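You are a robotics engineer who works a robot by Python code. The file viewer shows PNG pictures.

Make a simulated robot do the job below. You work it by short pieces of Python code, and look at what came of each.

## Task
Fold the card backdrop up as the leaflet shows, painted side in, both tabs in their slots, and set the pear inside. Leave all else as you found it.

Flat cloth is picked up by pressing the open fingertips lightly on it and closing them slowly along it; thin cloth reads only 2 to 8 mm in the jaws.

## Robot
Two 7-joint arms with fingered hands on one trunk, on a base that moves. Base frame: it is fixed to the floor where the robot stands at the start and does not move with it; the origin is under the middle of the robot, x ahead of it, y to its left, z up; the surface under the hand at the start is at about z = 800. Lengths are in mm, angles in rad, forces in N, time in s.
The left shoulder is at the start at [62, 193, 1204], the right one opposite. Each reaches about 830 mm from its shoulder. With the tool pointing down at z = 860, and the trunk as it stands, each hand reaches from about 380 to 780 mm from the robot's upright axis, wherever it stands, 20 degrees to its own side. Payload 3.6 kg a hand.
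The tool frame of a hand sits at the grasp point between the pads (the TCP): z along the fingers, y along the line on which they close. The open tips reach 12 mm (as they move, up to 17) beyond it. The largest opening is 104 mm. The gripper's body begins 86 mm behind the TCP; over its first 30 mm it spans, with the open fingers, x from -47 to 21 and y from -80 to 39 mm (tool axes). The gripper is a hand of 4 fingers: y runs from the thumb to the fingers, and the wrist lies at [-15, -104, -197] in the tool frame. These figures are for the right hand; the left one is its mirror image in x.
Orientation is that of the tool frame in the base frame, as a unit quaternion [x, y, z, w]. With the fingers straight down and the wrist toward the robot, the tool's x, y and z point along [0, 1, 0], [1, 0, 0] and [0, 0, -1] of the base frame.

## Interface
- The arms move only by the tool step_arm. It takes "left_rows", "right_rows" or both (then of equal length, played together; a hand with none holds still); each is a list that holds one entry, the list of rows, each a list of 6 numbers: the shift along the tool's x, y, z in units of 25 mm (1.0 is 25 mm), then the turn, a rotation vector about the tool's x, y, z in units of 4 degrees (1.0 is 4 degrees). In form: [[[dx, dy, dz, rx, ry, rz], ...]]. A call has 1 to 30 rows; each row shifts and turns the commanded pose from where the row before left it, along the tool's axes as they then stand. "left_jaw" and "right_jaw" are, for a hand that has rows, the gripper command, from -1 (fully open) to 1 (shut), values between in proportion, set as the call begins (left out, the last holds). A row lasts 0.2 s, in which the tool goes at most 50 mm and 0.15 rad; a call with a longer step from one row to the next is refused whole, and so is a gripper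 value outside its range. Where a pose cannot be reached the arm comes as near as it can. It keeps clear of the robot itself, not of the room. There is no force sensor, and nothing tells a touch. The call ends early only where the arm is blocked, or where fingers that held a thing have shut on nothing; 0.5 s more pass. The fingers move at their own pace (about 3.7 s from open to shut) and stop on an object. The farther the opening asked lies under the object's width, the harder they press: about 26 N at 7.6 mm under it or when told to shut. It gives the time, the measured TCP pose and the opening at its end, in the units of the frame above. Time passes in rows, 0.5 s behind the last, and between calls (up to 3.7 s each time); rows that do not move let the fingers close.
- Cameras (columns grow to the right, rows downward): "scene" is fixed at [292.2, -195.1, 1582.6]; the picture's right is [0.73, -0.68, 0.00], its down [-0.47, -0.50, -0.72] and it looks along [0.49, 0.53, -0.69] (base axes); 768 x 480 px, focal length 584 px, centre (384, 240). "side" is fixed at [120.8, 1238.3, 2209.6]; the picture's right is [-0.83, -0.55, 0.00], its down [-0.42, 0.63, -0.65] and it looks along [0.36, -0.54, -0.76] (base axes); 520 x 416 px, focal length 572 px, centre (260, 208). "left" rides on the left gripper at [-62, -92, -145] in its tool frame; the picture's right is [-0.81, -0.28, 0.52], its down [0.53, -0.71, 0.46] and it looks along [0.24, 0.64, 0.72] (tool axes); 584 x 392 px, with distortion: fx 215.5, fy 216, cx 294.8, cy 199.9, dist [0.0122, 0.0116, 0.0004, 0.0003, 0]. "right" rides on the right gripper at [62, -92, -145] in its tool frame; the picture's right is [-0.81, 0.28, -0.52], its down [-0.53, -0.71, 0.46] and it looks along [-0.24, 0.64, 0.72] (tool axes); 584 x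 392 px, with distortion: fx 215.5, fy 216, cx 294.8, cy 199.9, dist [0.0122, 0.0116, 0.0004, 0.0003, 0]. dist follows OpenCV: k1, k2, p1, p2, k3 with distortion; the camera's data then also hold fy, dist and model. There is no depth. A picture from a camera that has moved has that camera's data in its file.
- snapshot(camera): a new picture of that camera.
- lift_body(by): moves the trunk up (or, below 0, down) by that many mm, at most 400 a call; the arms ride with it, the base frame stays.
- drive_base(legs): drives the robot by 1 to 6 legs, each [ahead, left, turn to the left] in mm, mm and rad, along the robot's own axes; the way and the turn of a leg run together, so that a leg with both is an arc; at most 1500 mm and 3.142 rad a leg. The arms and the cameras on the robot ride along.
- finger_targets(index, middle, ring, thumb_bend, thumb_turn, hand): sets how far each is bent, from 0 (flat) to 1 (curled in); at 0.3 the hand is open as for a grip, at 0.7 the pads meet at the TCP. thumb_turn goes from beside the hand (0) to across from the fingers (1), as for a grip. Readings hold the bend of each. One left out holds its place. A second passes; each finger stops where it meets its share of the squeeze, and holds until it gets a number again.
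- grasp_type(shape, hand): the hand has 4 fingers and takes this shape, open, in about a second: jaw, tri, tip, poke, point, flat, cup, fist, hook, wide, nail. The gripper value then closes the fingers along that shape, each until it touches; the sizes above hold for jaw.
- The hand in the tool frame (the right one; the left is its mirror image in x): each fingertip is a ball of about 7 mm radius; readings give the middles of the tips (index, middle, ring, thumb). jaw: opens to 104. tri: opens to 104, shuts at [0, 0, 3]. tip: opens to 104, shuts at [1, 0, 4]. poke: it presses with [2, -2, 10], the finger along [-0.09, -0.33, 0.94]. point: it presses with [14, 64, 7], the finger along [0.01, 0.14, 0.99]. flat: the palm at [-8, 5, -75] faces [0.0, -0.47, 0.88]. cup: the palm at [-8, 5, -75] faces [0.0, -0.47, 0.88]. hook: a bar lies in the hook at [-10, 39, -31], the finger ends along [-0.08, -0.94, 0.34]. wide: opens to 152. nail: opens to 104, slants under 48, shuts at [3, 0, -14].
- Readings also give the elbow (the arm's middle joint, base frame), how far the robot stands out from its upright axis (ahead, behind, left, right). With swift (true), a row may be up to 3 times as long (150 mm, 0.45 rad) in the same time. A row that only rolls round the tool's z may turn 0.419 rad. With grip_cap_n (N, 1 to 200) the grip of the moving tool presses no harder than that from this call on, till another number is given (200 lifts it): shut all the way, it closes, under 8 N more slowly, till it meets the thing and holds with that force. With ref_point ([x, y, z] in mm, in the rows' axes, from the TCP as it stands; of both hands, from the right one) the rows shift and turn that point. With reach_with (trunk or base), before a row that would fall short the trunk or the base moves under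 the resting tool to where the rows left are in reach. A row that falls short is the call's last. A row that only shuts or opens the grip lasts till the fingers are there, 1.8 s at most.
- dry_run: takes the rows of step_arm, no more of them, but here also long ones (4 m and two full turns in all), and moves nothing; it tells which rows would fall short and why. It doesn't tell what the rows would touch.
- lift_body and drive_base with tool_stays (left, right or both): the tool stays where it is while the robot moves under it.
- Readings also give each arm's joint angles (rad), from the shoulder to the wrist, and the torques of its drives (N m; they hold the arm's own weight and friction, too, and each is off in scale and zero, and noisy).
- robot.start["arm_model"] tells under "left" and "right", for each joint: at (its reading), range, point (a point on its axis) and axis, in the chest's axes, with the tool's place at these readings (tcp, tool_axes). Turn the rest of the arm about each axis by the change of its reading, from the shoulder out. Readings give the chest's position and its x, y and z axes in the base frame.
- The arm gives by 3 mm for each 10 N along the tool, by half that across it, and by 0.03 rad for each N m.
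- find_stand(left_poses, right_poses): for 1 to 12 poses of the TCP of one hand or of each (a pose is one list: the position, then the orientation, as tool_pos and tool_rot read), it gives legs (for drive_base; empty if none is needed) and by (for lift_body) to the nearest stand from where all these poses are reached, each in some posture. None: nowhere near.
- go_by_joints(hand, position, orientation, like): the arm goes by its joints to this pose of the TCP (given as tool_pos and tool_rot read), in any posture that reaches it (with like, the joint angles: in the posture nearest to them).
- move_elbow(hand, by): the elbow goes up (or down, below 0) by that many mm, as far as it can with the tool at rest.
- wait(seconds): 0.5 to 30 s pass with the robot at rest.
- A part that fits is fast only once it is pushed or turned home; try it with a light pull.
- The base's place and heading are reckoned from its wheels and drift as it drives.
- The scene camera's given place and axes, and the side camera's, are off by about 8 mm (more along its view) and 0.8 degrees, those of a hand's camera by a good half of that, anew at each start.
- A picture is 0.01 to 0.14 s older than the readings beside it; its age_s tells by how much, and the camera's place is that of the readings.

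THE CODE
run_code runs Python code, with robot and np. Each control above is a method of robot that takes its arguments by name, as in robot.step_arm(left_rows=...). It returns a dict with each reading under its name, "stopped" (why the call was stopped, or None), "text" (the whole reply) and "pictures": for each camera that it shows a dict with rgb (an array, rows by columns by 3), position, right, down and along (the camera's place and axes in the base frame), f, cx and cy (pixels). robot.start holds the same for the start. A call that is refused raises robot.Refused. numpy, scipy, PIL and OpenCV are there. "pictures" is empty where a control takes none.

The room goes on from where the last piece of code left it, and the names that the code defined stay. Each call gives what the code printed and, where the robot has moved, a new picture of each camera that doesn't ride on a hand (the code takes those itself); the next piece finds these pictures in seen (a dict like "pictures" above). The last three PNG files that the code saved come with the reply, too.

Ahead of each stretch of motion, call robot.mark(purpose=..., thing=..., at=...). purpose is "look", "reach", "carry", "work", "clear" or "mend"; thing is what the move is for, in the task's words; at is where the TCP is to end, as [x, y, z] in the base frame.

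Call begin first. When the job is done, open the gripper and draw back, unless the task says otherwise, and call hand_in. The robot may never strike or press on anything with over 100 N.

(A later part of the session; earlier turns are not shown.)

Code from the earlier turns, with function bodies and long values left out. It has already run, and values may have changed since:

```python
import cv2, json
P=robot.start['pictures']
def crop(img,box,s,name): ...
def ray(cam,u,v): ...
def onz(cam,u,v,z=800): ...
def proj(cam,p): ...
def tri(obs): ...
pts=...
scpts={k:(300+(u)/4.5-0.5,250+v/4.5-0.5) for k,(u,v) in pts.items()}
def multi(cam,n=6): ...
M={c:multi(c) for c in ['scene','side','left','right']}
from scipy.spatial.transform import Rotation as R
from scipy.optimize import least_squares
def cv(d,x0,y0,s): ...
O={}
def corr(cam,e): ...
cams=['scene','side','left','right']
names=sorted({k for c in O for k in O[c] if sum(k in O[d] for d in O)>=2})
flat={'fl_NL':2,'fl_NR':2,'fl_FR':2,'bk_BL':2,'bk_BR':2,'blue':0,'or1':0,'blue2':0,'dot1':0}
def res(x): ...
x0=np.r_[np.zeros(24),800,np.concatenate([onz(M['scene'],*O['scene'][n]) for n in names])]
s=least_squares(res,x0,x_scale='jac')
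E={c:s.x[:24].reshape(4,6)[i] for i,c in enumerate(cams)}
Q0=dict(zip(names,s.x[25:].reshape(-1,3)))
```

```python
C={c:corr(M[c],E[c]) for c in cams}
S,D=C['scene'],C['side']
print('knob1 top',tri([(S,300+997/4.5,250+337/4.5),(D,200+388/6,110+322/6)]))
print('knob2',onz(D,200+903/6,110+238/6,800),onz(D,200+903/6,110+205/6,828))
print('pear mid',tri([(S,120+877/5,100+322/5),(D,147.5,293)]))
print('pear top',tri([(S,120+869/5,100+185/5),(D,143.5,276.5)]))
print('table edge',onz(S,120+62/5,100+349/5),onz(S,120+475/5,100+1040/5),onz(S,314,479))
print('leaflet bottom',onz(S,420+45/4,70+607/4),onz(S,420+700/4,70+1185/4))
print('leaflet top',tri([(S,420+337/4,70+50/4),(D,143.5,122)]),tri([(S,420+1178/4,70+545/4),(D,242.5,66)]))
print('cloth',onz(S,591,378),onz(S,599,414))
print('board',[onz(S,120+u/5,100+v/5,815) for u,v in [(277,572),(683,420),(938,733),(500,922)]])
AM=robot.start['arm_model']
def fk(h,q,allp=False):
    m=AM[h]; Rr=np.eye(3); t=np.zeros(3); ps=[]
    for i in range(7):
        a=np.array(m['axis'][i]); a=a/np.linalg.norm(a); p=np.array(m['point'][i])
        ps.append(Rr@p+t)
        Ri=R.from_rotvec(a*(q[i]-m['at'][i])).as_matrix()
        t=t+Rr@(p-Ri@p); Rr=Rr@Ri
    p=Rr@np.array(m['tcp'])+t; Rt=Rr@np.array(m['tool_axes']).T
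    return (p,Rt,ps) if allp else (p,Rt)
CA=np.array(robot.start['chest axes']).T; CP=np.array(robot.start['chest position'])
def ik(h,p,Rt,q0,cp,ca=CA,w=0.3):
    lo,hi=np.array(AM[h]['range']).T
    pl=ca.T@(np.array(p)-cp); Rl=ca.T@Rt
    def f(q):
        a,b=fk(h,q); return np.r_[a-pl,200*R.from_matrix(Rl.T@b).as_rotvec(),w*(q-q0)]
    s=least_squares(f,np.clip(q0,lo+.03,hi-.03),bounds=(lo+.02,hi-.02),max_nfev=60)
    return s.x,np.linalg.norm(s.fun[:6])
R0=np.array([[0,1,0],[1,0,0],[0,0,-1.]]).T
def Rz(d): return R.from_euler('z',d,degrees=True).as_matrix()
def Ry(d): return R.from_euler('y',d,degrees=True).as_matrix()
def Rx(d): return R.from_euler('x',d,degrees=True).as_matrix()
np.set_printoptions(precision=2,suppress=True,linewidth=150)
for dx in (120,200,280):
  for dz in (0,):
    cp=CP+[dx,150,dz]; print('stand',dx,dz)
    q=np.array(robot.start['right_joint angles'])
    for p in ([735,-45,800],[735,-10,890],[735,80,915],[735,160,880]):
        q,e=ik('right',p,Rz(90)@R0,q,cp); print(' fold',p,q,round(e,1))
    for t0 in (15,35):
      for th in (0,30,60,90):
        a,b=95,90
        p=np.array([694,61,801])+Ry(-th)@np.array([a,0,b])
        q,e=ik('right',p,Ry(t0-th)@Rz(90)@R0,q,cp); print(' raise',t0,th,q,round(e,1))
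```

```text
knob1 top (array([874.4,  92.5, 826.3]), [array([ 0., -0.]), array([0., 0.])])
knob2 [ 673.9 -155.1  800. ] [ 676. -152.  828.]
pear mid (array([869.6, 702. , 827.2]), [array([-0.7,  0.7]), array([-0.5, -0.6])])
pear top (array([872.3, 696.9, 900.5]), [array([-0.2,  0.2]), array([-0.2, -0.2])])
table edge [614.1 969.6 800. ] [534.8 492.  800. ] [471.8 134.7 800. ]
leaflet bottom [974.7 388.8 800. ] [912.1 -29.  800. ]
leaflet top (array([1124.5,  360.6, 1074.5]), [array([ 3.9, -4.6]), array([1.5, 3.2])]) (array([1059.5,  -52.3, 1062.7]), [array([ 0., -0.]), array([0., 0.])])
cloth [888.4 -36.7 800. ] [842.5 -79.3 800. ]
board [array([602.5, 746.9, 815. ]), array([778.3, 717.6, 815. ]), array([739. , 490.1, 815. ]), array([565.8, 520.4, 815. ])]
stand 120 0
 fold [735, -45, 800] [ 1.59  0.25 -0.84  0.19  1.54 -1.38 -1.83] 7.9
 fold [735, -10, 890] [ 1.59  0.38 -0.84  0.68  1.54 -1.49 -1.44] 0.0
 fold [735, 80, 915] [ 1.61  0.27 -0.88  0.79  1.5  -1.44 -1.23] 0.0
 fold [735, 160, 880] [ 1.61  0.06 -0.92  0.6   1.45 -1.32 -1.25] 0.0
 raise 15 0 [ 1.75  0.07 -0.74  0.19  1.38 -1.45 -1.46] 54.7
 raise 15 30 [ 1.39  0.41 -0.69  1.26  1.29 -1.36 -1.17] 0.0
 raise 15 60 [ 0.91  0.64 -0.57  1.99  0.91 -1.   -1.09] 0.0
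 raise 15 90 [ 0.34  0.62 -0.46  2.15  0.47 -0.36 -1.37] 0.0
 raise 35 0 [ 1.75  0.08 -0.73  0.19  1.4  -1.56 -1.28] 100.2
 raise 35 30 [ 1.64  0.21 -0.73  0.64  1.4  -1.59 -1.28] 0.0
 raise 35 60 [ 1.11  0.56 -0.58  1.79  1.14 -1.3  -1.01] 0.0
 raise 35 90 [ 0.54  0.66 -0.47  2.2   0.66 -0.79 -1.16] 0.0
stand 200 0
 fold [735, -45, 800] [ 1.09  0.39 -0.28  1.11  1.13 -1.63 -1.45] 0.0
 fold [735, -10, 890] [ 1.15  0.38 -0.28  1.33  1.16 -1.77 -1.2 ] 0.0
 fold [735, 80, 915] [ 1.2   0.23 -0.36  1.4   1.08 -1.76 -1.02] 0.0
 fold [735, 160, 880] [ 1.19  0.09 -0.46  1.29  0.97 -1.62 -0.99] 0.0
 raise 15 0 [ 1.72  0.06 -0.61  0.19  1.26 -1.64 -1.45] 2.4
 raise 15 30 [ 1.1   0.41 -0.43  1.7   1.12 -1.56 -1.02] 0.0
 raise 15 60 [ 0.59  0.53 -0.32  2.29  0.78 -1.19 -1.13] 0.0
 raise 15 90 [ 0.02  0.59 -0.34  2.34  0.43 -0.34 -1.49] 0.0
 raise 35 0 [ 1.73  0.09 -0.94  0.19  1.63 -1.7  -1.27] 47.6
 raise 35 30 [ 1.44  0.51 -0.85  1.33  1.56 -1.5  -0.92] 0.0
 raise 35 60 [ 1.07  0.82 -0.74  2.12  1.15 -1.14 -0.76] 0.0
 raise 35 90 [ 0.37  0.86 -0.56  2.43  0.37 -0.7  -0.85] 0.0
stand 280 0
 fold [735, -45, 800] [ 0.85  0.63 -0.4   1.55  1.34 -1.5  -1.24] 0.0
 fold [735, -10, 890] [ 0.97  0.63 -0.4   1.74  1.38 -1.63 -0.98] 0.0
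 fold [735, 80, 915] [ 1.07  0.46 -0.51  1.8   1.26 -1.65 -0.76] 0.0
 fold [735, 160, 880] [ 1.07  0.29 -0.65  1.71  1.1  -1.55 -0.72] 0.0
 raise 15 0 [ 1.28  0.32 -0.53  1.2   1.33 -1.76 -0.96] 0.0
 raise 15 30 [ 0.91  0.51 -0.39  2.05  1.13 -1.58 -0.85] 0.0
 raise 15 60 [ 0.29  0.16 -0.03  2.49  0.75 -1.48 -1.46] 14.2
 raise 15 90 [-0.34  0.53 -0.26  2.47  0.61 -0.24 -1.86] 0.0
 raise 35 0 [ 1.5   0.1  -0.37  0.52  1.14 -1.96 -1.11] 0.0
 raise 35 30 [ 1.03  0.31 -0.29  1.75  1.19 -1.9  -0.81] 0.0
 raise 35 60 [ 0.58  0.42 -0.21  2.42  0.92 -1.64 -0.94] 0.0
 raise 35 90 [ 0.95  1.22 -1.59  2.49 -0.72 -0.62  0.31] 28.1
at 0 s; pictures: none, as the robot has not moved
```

```python
crop(M['side']['rgb'],(180,60,520,416),3.5,'a.png')
crop(M['right']['rgb'],(240,260,350,360),9,'b.png')
crop(M['left']['rgb'],(260,260,370,360),9,'c.png')
for dx,dz in ((220,0),(220,-60),(200,-100)):
    cp=CP+[dx,150,dz]; print('stand',dx,dz)
    q=np.array(robot.start['right_joint angles'])
    for p in ([735,-45,800],[735,-10,890],[735,80,915],[735,160,880]):
        q,e=ik('right',p,Rz(90)@R0,q,cp); print(' fold',p,q,round(e,1))
    for yaw in (0,45,90):
        q,e=ik('right',[640,70,810],Rz(yaw)@R0,q,cp); print(' hold',yaw,q,round(e,1))
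    for t0 in (10,25):
      for th in (0,30,60,90):
        a,b=80,95
        p=np.array([694,61,801])+Ry(-th)@np.array([a,0,b])
        q,e=ik('right',p,Ry(t0-th)@Rz(90)@R0,q,cp); print(' raise',t0,th,q,round(e,1),'elbow',CA@fk('right',q,True)[2][3]+cp)
```

```text
stand 220 0
 fold [735, -45, 800] [ 1.03  0.48 -0.38  1.23  1.24 -1.57 -1.38] 0.0
 fold [735, -10, 890] [ 1.12  0.48 -0.37  1.45  1.27 -1.71 -1.12] 0.0
 fold [735, 80, 915] [ 1.18  0.33 -0.46  1.51  1.19 -1.69 -0.93] 0.0
 fold [735, 160, 880] [ 1.18  0.18 -0.57  1.41  1.07 -1.57 -0.9 ] 0.0
 hold 0 [ 0.4   0.09 -0.41  2.16 -0.19 -1.49  0.4 ] 0.0
 hold 45 [ 0.52  0.36 -0.36  2.07  0.56 -1.37 -0.24] 0.0
 hold 90 [ 0.76  0.4  -0.41  1.78  1.08 -1.57 -0.99] 0.0
 raise 10 0 [ 1.36  0.21 -0.42  1.01  1.15 -1.77 -1.12] 0.0 elbow [ 542.44  -96.02 1039.53]
 raise 10 30 [ 0.92  0.37 -0.3   1.92  1.   -1.61 -1.03] 0.0 elbow [ 442.32 -147.31  957.01]
 raise 10 60 [ 0.36  0.45 -0.23  2.4   0.69 -1.14 -1.29] 0.0 elbow [ 289.35 -170.48  918.8 ]
 raise 10 90 [-0.09  0.59 -0.37  2.29  0.42 -0.13 -1.61] 0.0 elbow [ 171.31 -207.76  962.57]
 raise 25 0 [ 1.72  0.08 -0.93  0.2   1.61 -1.73 -1.34] 1.4 elbow [ 586.84  -43.06 1133.82]
 raise 25 30 [ 1.25  0.62 -0.74  1.7   1.42 -1.41 -0.84] 0.0 elbow [ 489.69 -207.66 1039.07]
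 raise 25 60 [ 0.8   0.85 -0.63  2.32  0.89 -1.05 -0.77] 0.0 elbow [ 381.93 -264.57 1008.3 ]
 raise 25 90 [ 0.05  0.74 -0.44  2.41  0.19 -0.47 -1.06] 0.0 elbow [ 216.94 -242.95  973.03]
stand 220 -60
 fold [735, -45, 800] [ 1.06  0.48 -0.28  1.36  1.22 -1.72 -1.26] 0.0
 fold [735, -10, 890] [ 1.19  0.44 -0.29  1.51  1.27 -1.86 -1.02] 0.0
 fold [735, 80, 915] [ 1.26  0.28 -0.38  1.55  1.19 -1.84 -0.84] 0.0
 fold [735, 160, 880] [ 1.24  0.14 -0.5   1.48  1.07 -1.71 -0.81] 0.0
 hold 0 [ 0.51  0.09 -0.43  2.28 -0.16 -1.72  0.39] 0.0
 hold 45 [ 0.6   0.29 -0.28  2.19  0.58 -1.61 -0.22] 0.0
 hold 90 [ 0.82  0.34 -0.32  1.9   1.08 -1.76 -0.89] 0.0
 raise 10 0 [ 1.42  0.19 -0.34  1.08  1.14 -1.9  -1.02] 0.0 elbow [552.79 -91.74 995.69]
 raise 10 30 [ 1.03  0.31 -0.24  1.96  1.02 -1.78 -0.95] 0.0 elbow [ 473.1  -131.6   913.26]
 raise 10 60 [ 0.51  0.32 -0.13  2.49  0.74 -1.44 -1.26] 1.9 elbow [ 331.07 -135.13  849.39]
 raise 10 90 [-0.12  0.53 -0.25  2.49  0.52 -0.36 -1.69] 0.0 elbow [ 161.31 -192.31  897.27]
 raise 25 0 [ 1.64  0.1  -0.36  0.53  1.12 -1.95 -1.13] 0.0 elbow [ 582.17  -61.21 1058.17]
 raise 25 30 [ 1.15  0.24 -0.23  1.74  1.1  -1.95 -0.87] 0.0 elbow [ 503.17 -110.73  933.88]
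 raise 25 60 [ 0.71  0.33 -0.16  2.39  0.87 -1.68 -1.03] 0.0 elbow [ 390.11 -139.01  866.99]
 raise 25 90 [-0.03  0.02  0.05  2.49  0.9  -1.05 -2.07] 22.1 elbow [167.66 -48.68 852.52]
stand 200 -100
 fold [735, -45, 800] [ 1.22  0.56 -0.45  1.31  1.37 -1.68 -1.2 ] 0.0
 fold [735, -10, 890] [ 1.37  0.52 -0.45  1.42  1.41 -1.8  -0.98] 0.0
 fold [735, 80, 915] [ 1.44  0.35 -0.53  1.45  1.34 -1.77 -0.8 ] 0.0
 fold [735, 160, 880] [ 1.42  0.2  -0.63  1.39  1.23 -1.65 -0.76] 0.0
 hold 0 [ 0.85  0.39 -0.66  2.27  0.16 -1.85  0.79] 0.0
 hold 45 [ 0.87  0.56 -0.52  2.18  0.78 -1.5   0.08] 0.0
 hold 90 [ 1.03  0.53 -0.53  1.86  1.3  -1.61 -0.75] 0.0
 raise 10 0 [ 1.6   0.26 -0.56  0.94  1.35 -1.82 -1.01] 0.0 elbow [ 552.22 -105.66 1006.37]
 raise 10 30 [ 1.24  0.47 -0.42  1.88  1.2  -1.65 -0.84] 0.0 elbow [ 483.62 -173.08  926.58]
 raise 10 60 [ 0.76  0.59 -0.3   2.47  0.83 -1.34 -0.95] 0.0 elbow [ 371.61 -209.37  863.61]
 raise 10 90 [ 0.87  1.17 -1.31  2.49 -0.92 -0.65  0.22] 15.6 elbow [ 330.52 -318.43  974.55]
 raise 25 0 [ 1.94  0.1  -1.43  0.19  2.14 -1.8  -1.25] 5.3 elbow [ 574.38  -43.05 1086.66]
 raise 25 30 [ 1.86  0.77 -1.31  1.64  1.85 -1.2  -0.79] 0.0 elbow [ 504.06 -238.12 1076.24]
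 raise 25 60 [ 1.65  1.07 -1.24  2.34  1.17 -0.89 -0.46] 0.0 elbow [ 427.13 -302.88 1053.82]
 raise 25 90 [ 1.98  1.15 -2.29  2.49 -0.69 -0.67  0.6 ] 33.4 elbow [ 408.26 -317.64 1081.67]
at 0 s; pictures: a.png, b.png, c.png
```

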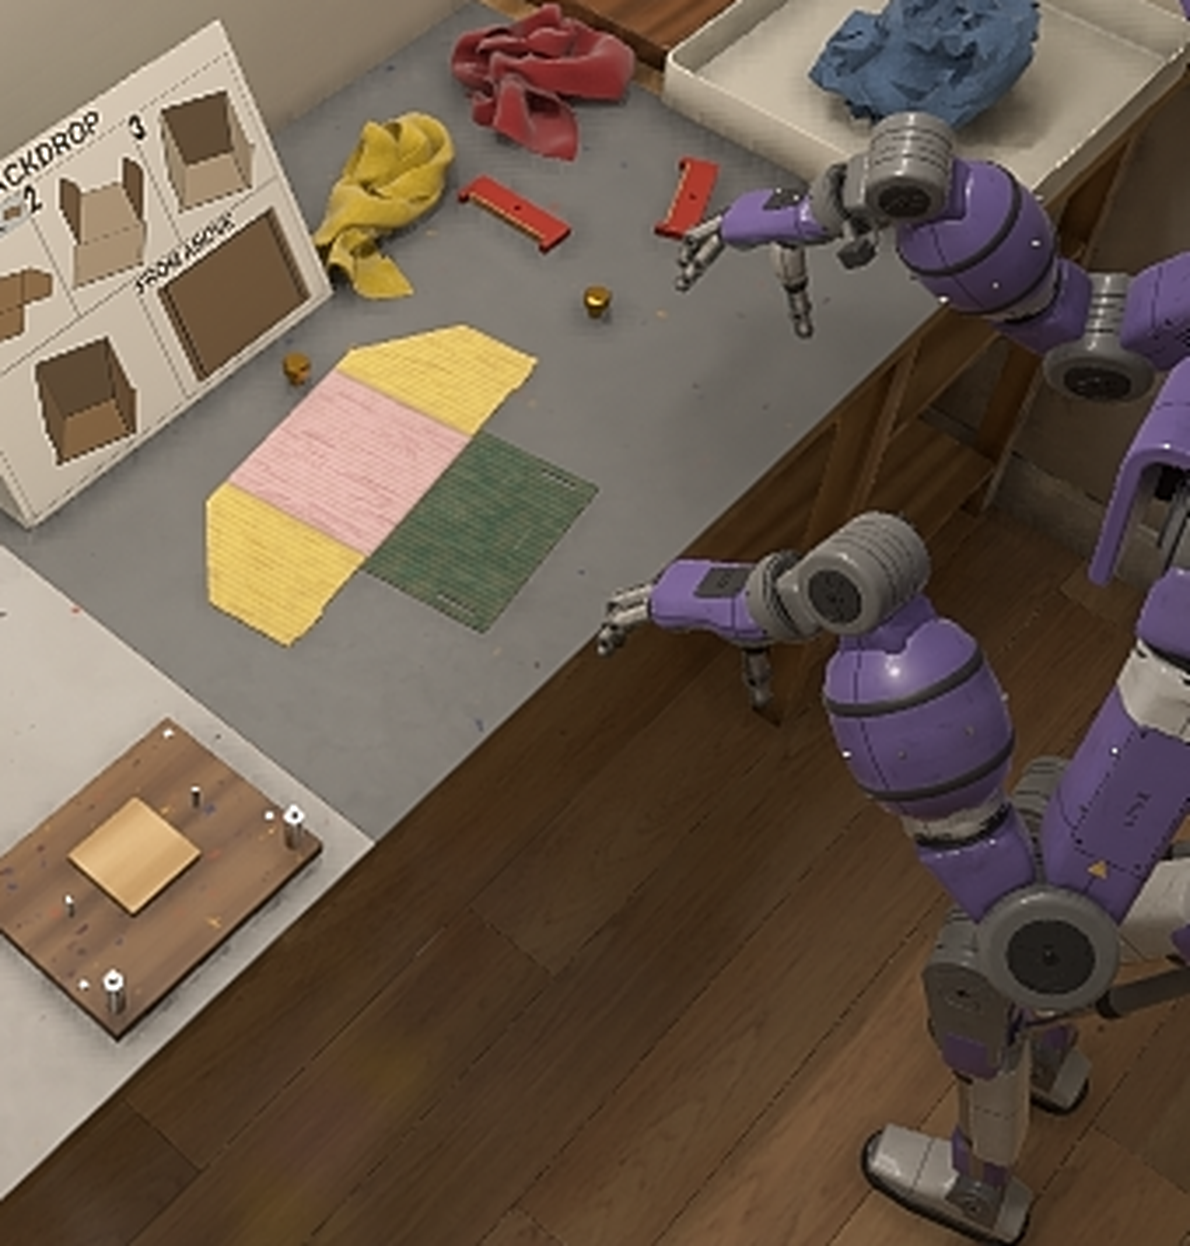

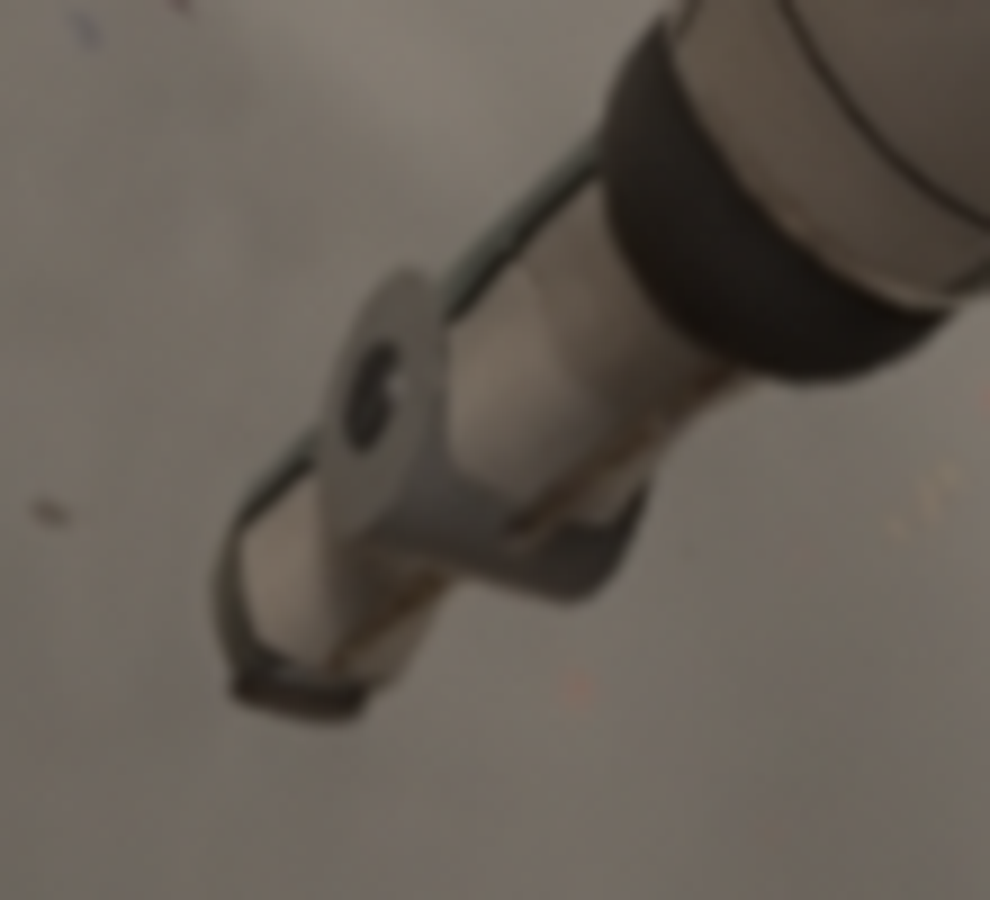

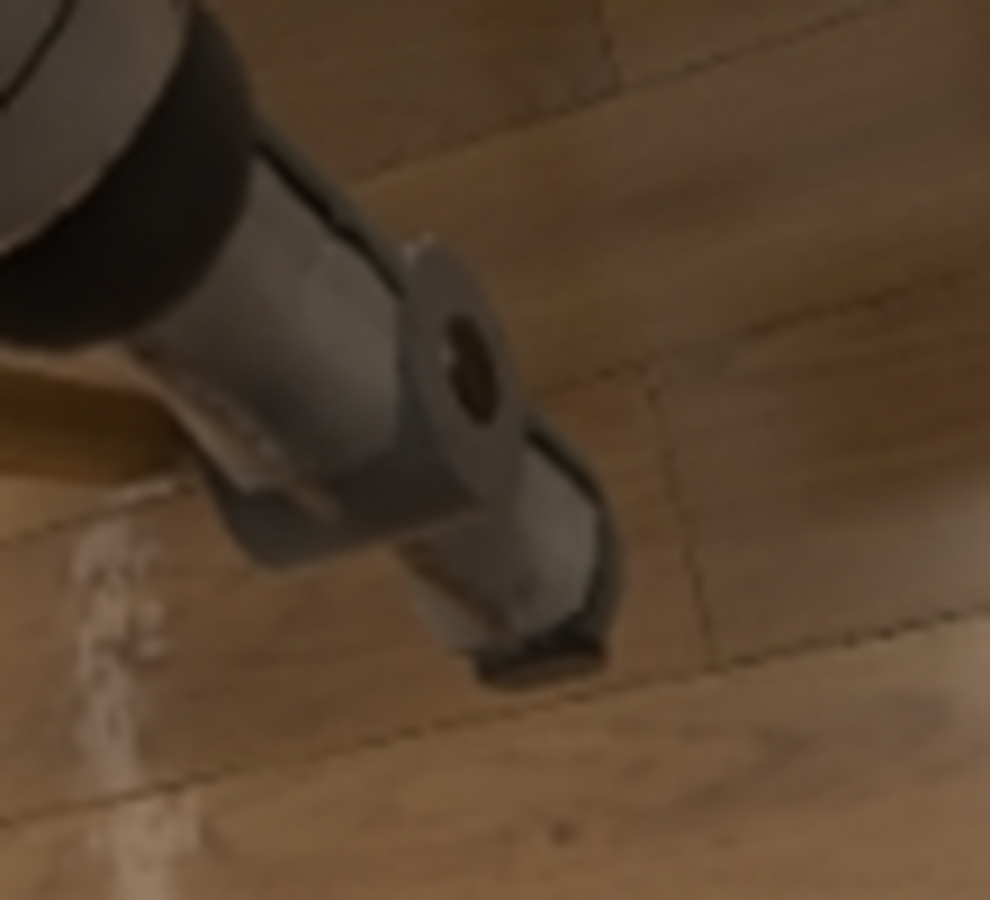

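```python
robot.mark(purpose='reach',thing='card backdrop',at=[734,38,934])
r=robot.drive_base(legs=[[215,147,0]])
print(r['text'])
last=r
M1={c:multi(c,4) for c in ['left','right']}
crop(M1['left']['rgb'],(0,0,584,392),2.2,'a.png')
crop(M1['right']['rgb'],(0,0,584,392),2.2,'b.png')
```

```text
t: 2.3
left_tool_pos: [589.2, 425.9, 931.5]
left_tool_rot: [0.708, 0.707, 0.0, 0.0]
left_finger_gap: 103.8
left_shape: jaw
left_bend: [0.3, 0.3, 0.3, 0.3, 0.97]
left_fingertips: [[-6.4, 58.0, 3.6], [11.0, 59.6, 3.5], [27.7, 60.3, -0.2], [0.0, -58.7, 2.1]]
left_joint angles: [0.335, 0.529, 0.284, 2.496, 0.588, -1.749, 0.265]
left_joint torques: [4.17, 6.17, 3.13, 4.12, -0.11, 0.72, -0.04]
left_elbow: [275.2, 500.1, 936.9]
right_tool_pos: [729.2, 33.4, 933.0]
right_tool_rot: [0.708, 0.706, -0.001, 0.0]
right_finger_gap: 103.6
right_shape: jaw
right_bend: [0.3, 0.3, 0.3, 0.3, 0.97]
right_fingertips: [[6.4, 57.3, 3.2], [-11.6, 59.1, 3.7], [-27.9, 59.3, 0.2], [0.1, -58.2, 1.8]]
right_joint angles: [0.908, 0.178, -0.368, 2.033, 0.105, -1.806, 0.419]
right_joint torques: [11.3, -0.19, 3.42, 3.44, -0.2, 0.43, 0.09]
right_elbow: [437.9, -95.5, 944.0]
trunk travel left (down, up): [-435.0, 101.0]
robot x, y, heading: [209.8, 143.1, -0.003]
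stands out: [595.0, 260.0, 429.0, 300.0]
chest position: [254.4, 143.3, 1212.1]
chest axes: [[0.9065, -0.0009, -0.4222], [0.0008, 1.0, -0.0002], [0.4222, -0.0002, 0.9065]]
at 2 s; pictures: scene, side, a.png, b.png
```

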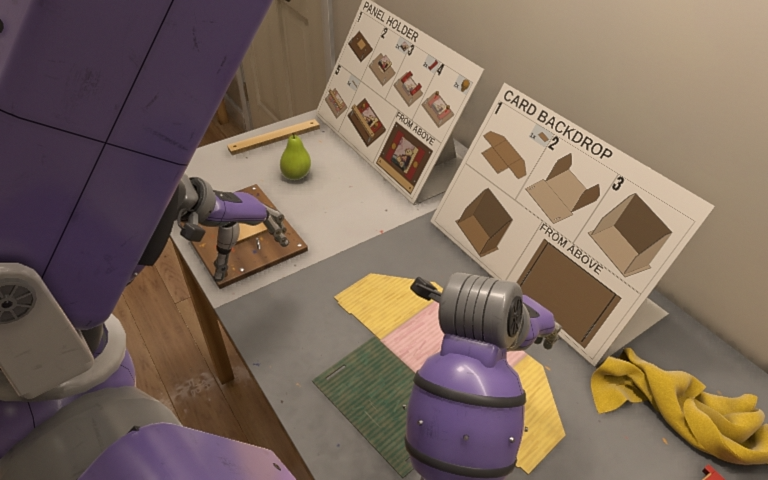

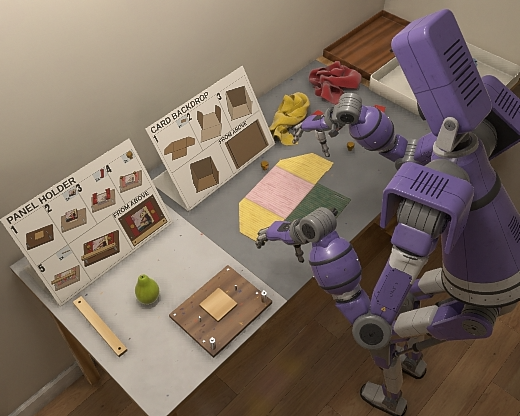

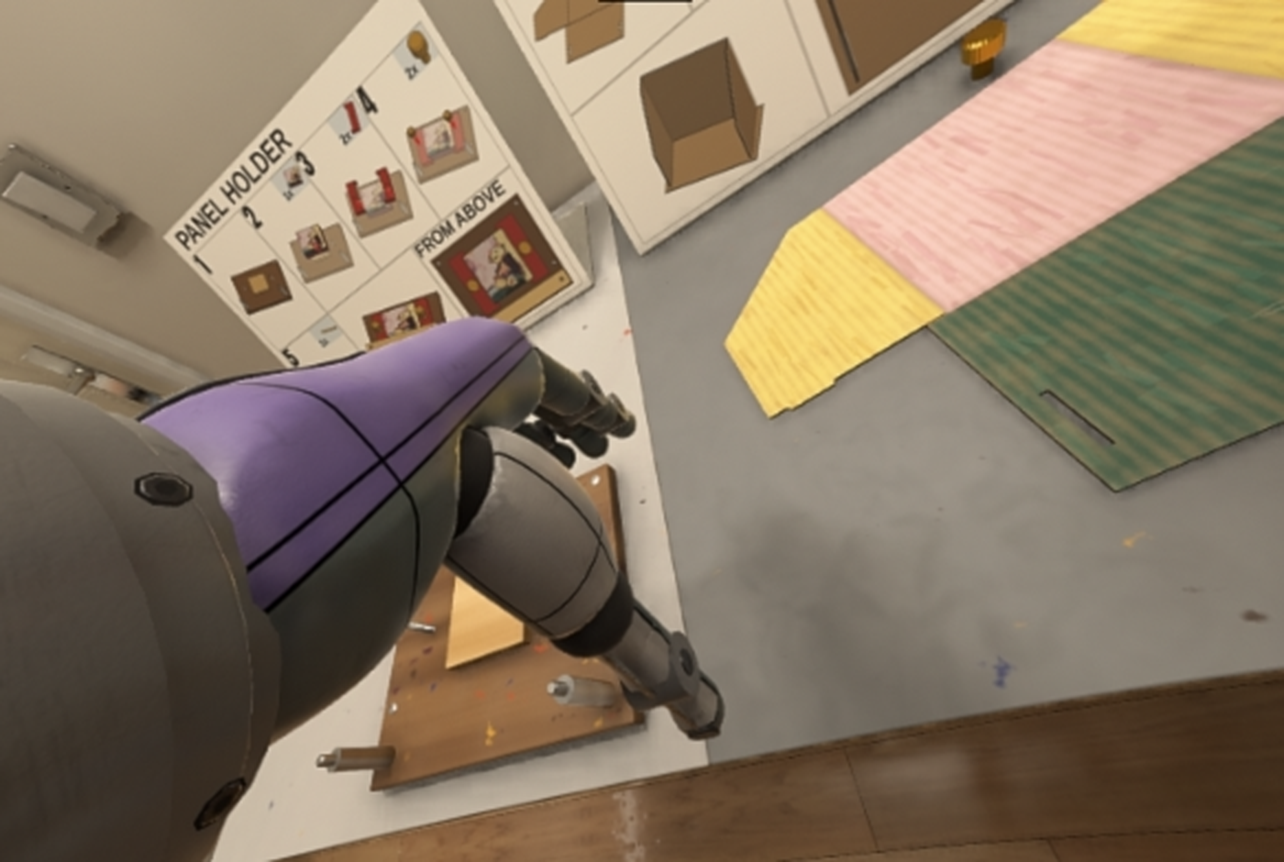

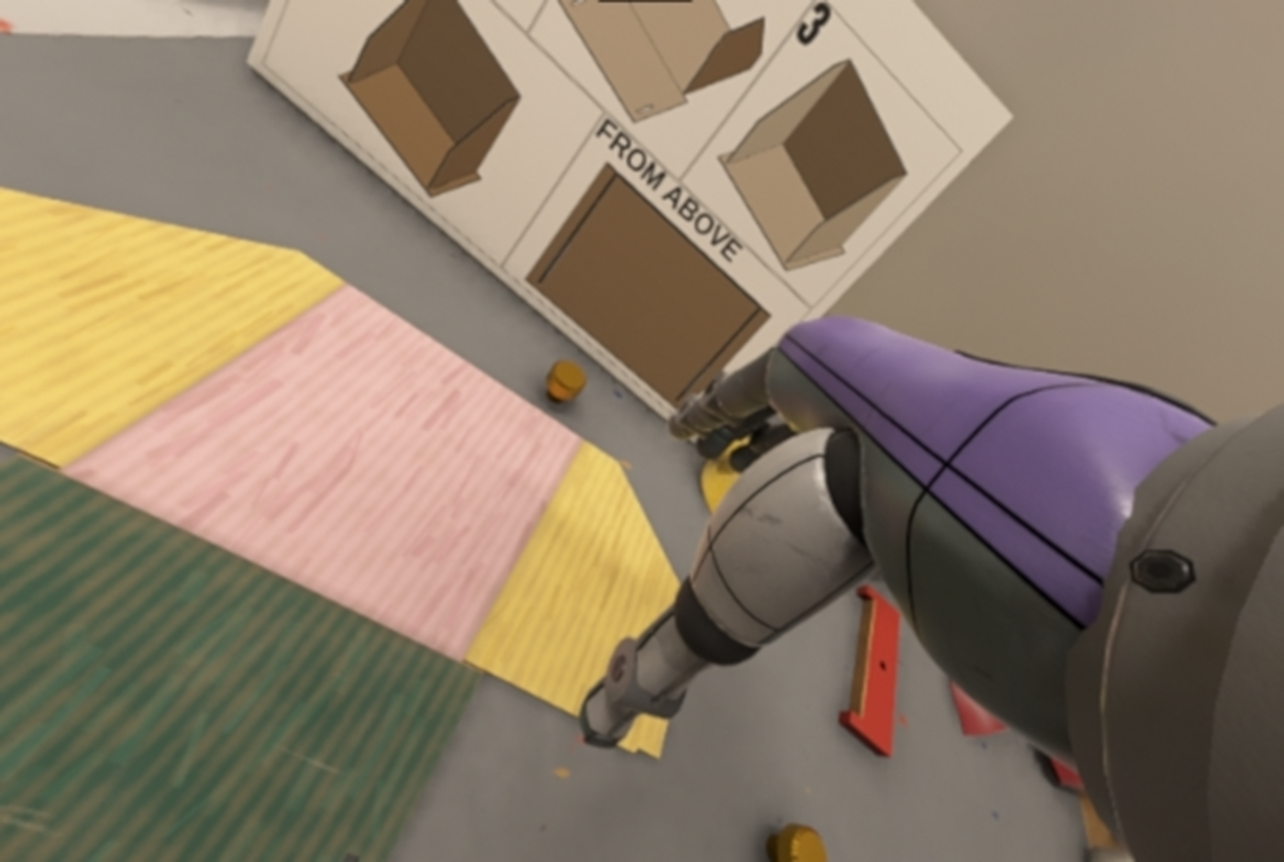

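```python
from scipy.spatial.transform import Slerp
def pose(r,h): return np.array(r[h+'_tool_pos'],float),R.from_quat(r[h+'_tool_rot']).as_matrix()
cmd={h:pose(last,h) for h in('left','right')}
def rows_from(h,poses):
    p,Rm=cmd[h]; out=[]
    for p2,R2 in poses:
        out.append([float(v) for v in np.r_[Rm.T@(np.array(p2)-p)/25,np.degrees(R.from_matrix(Rm.T@R2).as_rotvec())/4]]); p,Rm=np.array(p2,float),R2
    return out
def line(a,b,n,ease=True,via=None):
    sl=Slerp([0,1],R.from_matrix([a[1],b[1]])); out=[]
    for i in range(1,n+1):
        t=i/n
        if ease: t=0.6*t+0.4*(3*t*t-2*t**3)
        t=min(t,1.0); A,B=np.array(a[0],float),np.array(b[0],float)
        p=A+(B-A)*t if via is None else (1-t)**2*A+2*t*(1-t)*np.array(via,float)+t*t*B
        out.append((p,sl(t).as_matrix()))
    return out
def jawv(w): return float(np.clip(1-2*w/104,-1,1))
def show(r,hs=('left','right')):
    if r['stopped']: print('STOPPED',r['stopped'])
    for h in hs:
        p,Rm=pose(r,h)
        print(h,'pos',p,'err',p-cmd[h][0],'roterr',np.degrees(R.from_matrix(Rm@cmd[h][1].T).as_rotvec()),'gap',r[h+'_finger_gap'])
        T=np.array(r[h+'_fingertips']); print('   tips',T.tolist(),'idx',p+Rm@T[0],'thumb',p+Rm@T[3])
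        print('   q',r[h+'_joint angles'],'tq',r[h+'_joint torques'])
def play(L=None,Rr=None,lj=None,rj=None,dry=False,quiet=False,**kw):
    global last
    a=dict(kw)
    if L is not None: a['left_rows']=[rows_from('left',L)]
    if Rr is not None: a['right_rows']=[rows_from('right',Rr)]
    if dry:
        r=robot.dry_run(**a); print(r['text']); return r
    if lj is not None: a['left_jaw']=lj
    if rj is not None: a['right_jaw']=rj
    r=robot.step_arm(**a); last=r
    if L is not None: cmd['left']=(np.array(L[-1][0],float),L[-1][1])
    if Rr is not None: cmd['right']=(np.array(Rr[-1][0],float),Rr[-1][1])
    if not quiet: show(r)
    return r
def snap(c,n=4): return corr(multi(c,n),E[c])
# card corners from the new stand
CL,CR=corr(M1['left'],E['left']),corr(M1['right'],E['right'])
for k,(u,v) in {'wL_mid':(724,343),'wL_bot':(771,417),'bk_BL':(944,314),'fl_NL':(1117,490),'bk_TL':(822,208),'bk_TR':(1056,40)}.items(): print('L',k,onz(CL,u/2.2,v/2.2,801.5)-Q0[k])
for k,(u,v) in {'wR_bot':(660,757),'bk_BL':(62,468),'bk_BR':(464,660),'bk_TL':(346,283),'bk_TR':(582,439)}.items(): print('R',k,onz(CR,u/2.2,v/2.2,801.5)-Q0[k])
YAW=-1.3
Ltar=(np.array([735,358,835.]),Rz(YAW)@Rx(-12)@Rz(-90)@R0)
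Rtar=(np.array([628,110,835.]),Rz(60)@R0)
print(Ltar[1])
play(line(cmd['left'],Ltar,13),line(cmd['right'],Rtar,13),dry=True)
```

```text
L wL_mid [-6.11 -6.56 -0.79]
L wL_bot [-7.36 -6.57 -1.24]
L bk_BL [-7.59 -3.67  0.14]
L fl_NL [-7.74 -4.67  0.39]
L bk_TL [-7.48 -5.24 -1.08]
L bk_TR [-7.2  -5.01 -1.97]
R wR_bot [-5.94 -4.32 -0.1 ]
R bk_BL [-5.79 -4.64  0.14]
R bk_BR [-6.35 -5.14  0.13]
R bk_TL [-5.13 -3.96 -1.08]
R bk_TR [-4.13 -3.27 -1.97]
[[ 1.   -0.02 -0.  ]
 [-0.02 -0.98 -0.21]
 [-0.    0.21 -0.98]]
every row is in reach
left fingertips at the last pose, as now bent (base frame): [[726.0, 300.0, 844.0], [743.0, 298.0, 843.0], [760.0, 298.0, 847.0], [735.0, 414.0, 821.0]]
right fingertips at the last pose, as now bent (base frame): [[652.0, 163.0, 833.0], [667.0, 156.0, 832.0], [682.0, 147.0, 836.0], [599.0, 59.0, 833.0]]
at 2 s; pictures: scene, side
```

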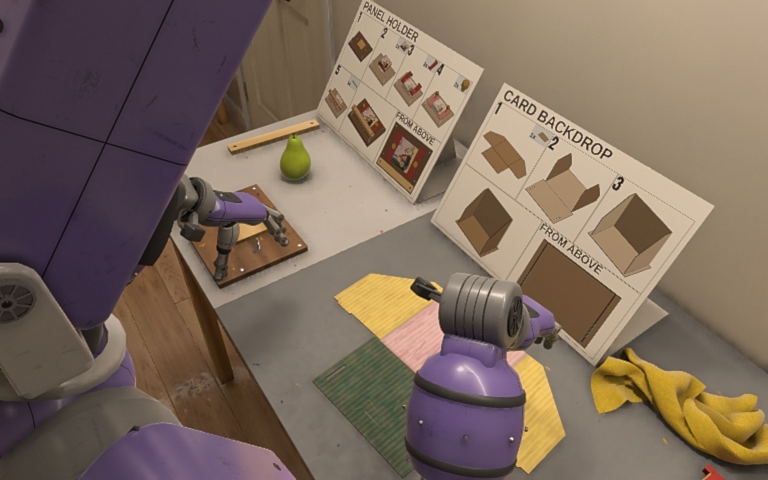

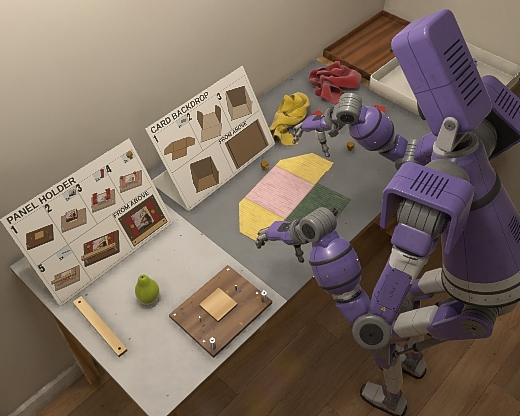

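```python
DR=np.array([-6.5,-4.7,0])
Q={k:v+DR for k,v in Q0.items()}
Ltar=(np.array([730,352,828.]),Rz(YAW)@Rx(-12)@Rz(-90)@R0)
Rtar=(np.array([622,105,832.]),Rz(60)@R0)
robot.mark(purpose='reach',thing='card backdrop, left wing',at=Ltar[0].tolist())
r=robot.grasp_type(shape='nail',hand='left'); r=robot.grasp_type(shape='nail',hand='right'); show(r)
r=play(line(cmd['left'],Ltar,15,via=[700,365,915]),line(cmd['right'],Rtar,15,via=[645,90,915]),lj=jawv(36),rj=jawv(62))
print(r['left_bend'],r['right_bend'],r['chest position'])
CL,CR=snap('left'),snap('right')
crop(CL['rgb'],(0,0,584,392),2.2,'a.png')
crop(CR['rgb'],(0,0,584,392),2.2,'b.png')
```

```text
left pos [589.1 425.9 931.7] err [-0.1  0.   0.2] roterr [0.   0.   0.08] gap 104.0
   tips [[-0.5, 58.4, 2.0], [8.3, -4.0, -46.1], [25.3, -6.9, -55.6], [0.2, -59.2, 2.0]] idx [647.5 425.4 929.7] thumb [529.9 426.1 929.7]
   q [0.335, 0.529, 0.284, 2.496, 0.588, -1.749, 0.265] tq [4.28, 6.63, 3.12, 4.25, -0.17, 0.72, -0.05]
right pos [729.1  33.3 933.2] err [-0.1 -0.1  0.2] roterr [0. 0. 0.] gap 103.0
   tips [[1.5, 58.4, 2.7], [-8.8, -3.3, -46.0], [-25.1, -7.5, -51.8], [0.1, -58.2, 1.8]] idx [787.5   34.63 930.42] thumb [670.9   33.56 931.48]
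   q [0.908, 0.178, -0.368, 2.033, 0.103, -1.806, 0.419] tq [11.37, -0.33, 3.16, 3.66, -0.18, 0.4, 0.12]
left pos [728.1 350.7 827.1] err [-1.9 -1.3 -0.9] roterr [ 0.05 -0.04 -0.19] gap 36.1
   tips [[-1.9, 24.8, -14.2], [8.3, -4.0, -46.1], [25.3, -6.9, -55.6], [-0.2, -25.4, -15.6]] idx [725.63 329.43 846.12] thumb [728.63 378.77 837.1 ]
   q [1.052, 0.487, -0.246, 1.117, 1.4, -1.669, -1.515] tq [14.01, 4.85, 3.51, 5.41, 0.72, 0.09, -0.04]
right pos [620.7 104.5 832.3] err [-1.3 -0.5  0.3] roterr [ 0.28  0.16 -0.02] gap 62.1
   tips [[0.2, 37.4, -3.0], [-7.8, -3.1, -46.9], [-25.3, -6.3, -55.2], [0.4, -39.3, -5.3]] idx [639.25 136.97 835.41] thumb [600.71  70.65 837.49]
   q [0.698, 0.433, -0.55, 2.058, 0.744, -1.382, -0.278] tq [8.08, 1.6, 4.31, 4.34, 0.17, 0.4, 0.15]
[0.67, 0.93, 0.95, 0.46, 1.0] [0.49, 0.93, 0.95, 0.38, 1.0] [254.1, 143.2, 1212.5]
at 7 s; pictures: scene, side, a.png, b.png
```

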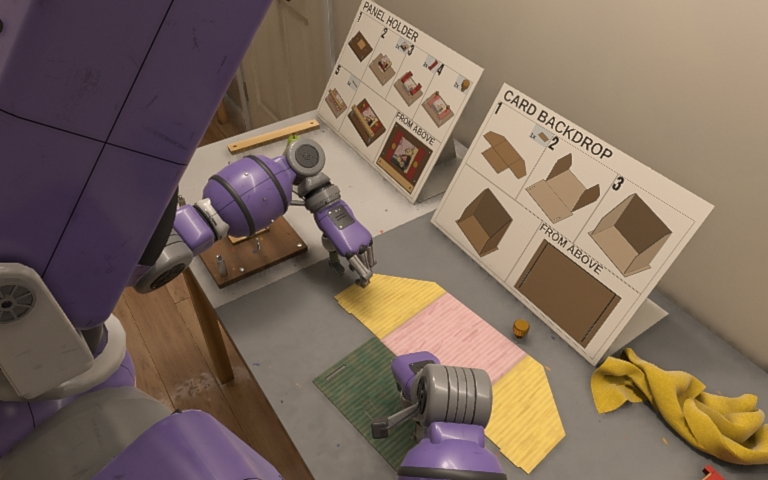

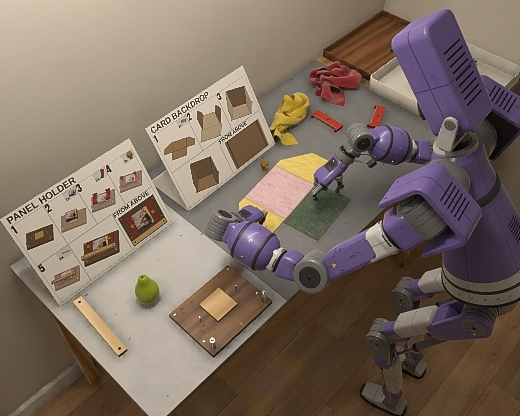

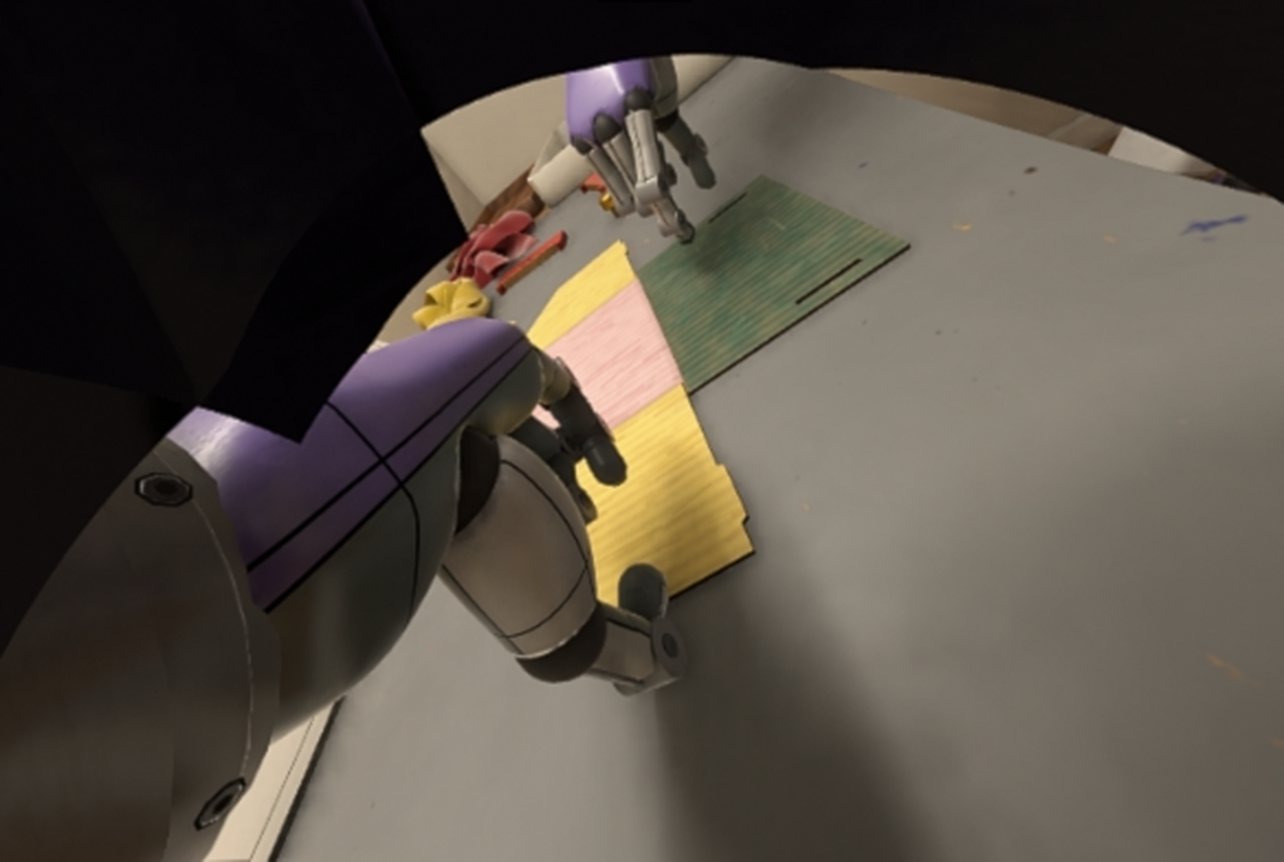

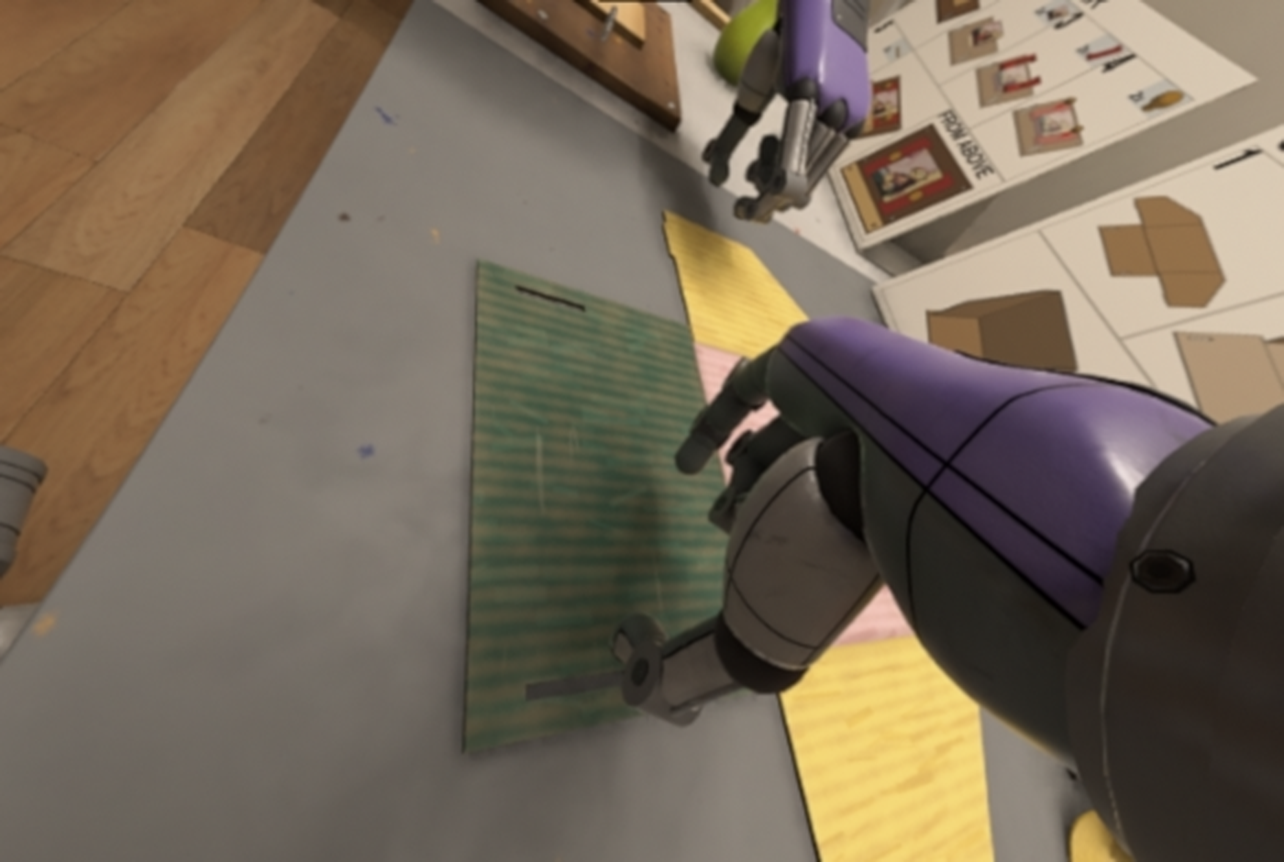

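```python
def toolcam(cam,r,h):
    p,Rm=pose(r,h); c=dict(cam); c['position']=Rm.T@(cam['position']-p)
    for k in('right','down','along'): c[k]=Rm.T@cam[k]
    return c
def onplane(cam,u,v,n,d0):
    o,d=ray(cam,u,v); n=np.array(n,float); return o+d*(d0-o@n)/(d@n)
r=robot.snapshot(camera='left'); show(r)
TL=toolcam(CL,r,'left'); TR=toolcam(CR,r,'right')
print('tip proj',proj(TL,r['left_fingertips'][3])*2.2,proj(TL,r['left_fingertips'][0])*2.2)
print('tip proj R',proj(TR,r['right_fingertips'][3])*2.2,proj(TR,r['right_fingertips'][0])*2.2)
for x in (-7,-9,-11): print(x,onplane(TL,670/2.2,642/2.2,[1,0,0],x),onplane(TL,687/2.2,662/2.2,[1,0,0],x),onplane(TR,639/2.2,671/2.2,[1,0,0],-x),onplane(TR,620/2.2,667/2.2,[1,0,0],-x))
print('nail (open)',onplane(TL,260+545/9,260+680/9,[1,0,0],0),onplane(TR,240+297/9,260+712/9,[1,0,0],0))
crop(CL['rgb'],(250,170,370,330),8,'a.png')
crop(CR['rgb'],(290,20,410,130),9,'b.png')
crop(multi('scene')['rgb'],(300,210,420,320),9,'c.png')
```

```text
Traceback (most recent call last):
  File "code10", line 8, in <module>
    r=robot.snapshot(camera='left'); show(r)
                                     ~~~~^^^
  File "code8", line 23, in show
    p,Rm=pose(r,h)
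         ~~~~^^^^^
  File "code8", line 3, in pose
    def pose(r,h): return np.array(r[h+'_tool_pos'],float),R.from_quat(r[h+'_tool_rot']).as_matrix()
                                   ~^^^^^^^^^^^^^^^
KeyError: 'left_tool_pos'
at 7 s; pictures: none, as the robot has not moved
```

```python
print(r['text'], r.keys())
r=last
TL=toolcam(CL,r,'left'); TR=toolcam(CR,r,'right')
print(TL['position'],TR['position'])
print('tip proj',proj(TL,r['left_fingertips'][3])*2.2,proj(TL,r['left_fingertips'][0])*2.2)
print('tip proj R',proj(TR,r['right_fingertips'][3])*2.2,proj(TR,r['right_fingertips'][0])*2.2)
for x in (-7,-9,-11): print(x,onplane(TL,670/2.2,642/2.2,[1,0,0],x),onplane(TL,687/2.2,662/2.2,[1,0,0],x),onplane(TR,639/2.2,671/2.2,[1,0,0],-x),onplane(TR,620/2.2,667/2.2,[1,0,0],-x))
print('nail (open)',onplane(TL,260+545/9,260+680/9,[1,0,0],0),onplane(TR,240+297/9,260+712/9,[1,0,0],0))
crop(CL['rgb'],(250,170,370,330),8,'a.png')
crop(CR['rgb'],(290,20,410,130),9,'b.png')
crop(multi('scene')['rgb'],(300,210,420,320),9,'c.png')
```

```text
taken dict_keys(['stopped', 'text', 'taken', 'pictures'])
[ -65.68  -94.81 -147.5 ] [  64.38  -91.82 -141.96]
tip proj [636.04 579.56] [608.69 464.62]
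tip proj R [635.58 627.56] [687.65 451.7 ]
-7 [ -7.   -49.64 -19.4 ] [ -7.   -54.38 -12.21] [  7.   -57.39 -28.73] [  7.   -55.24 -17.29]
-9 [ -9.   -51.17 -23.77] [ -9.   -55.76 -16.82] [  9.   -58.59 -32.68] [  9.   -56.52 -21.63]
-11 [-11.   -52.71 -28.13] [-11.   -57.13 -21.43] [ 11.   -59.79 -36.63] [ 11.   -57.79 -25.98]
nail (open) [  0.   -71.45  -0.44] [  0.   -71.61  -5.2 ]
at 7 s; pictures: a.png, b.png, c.png
```

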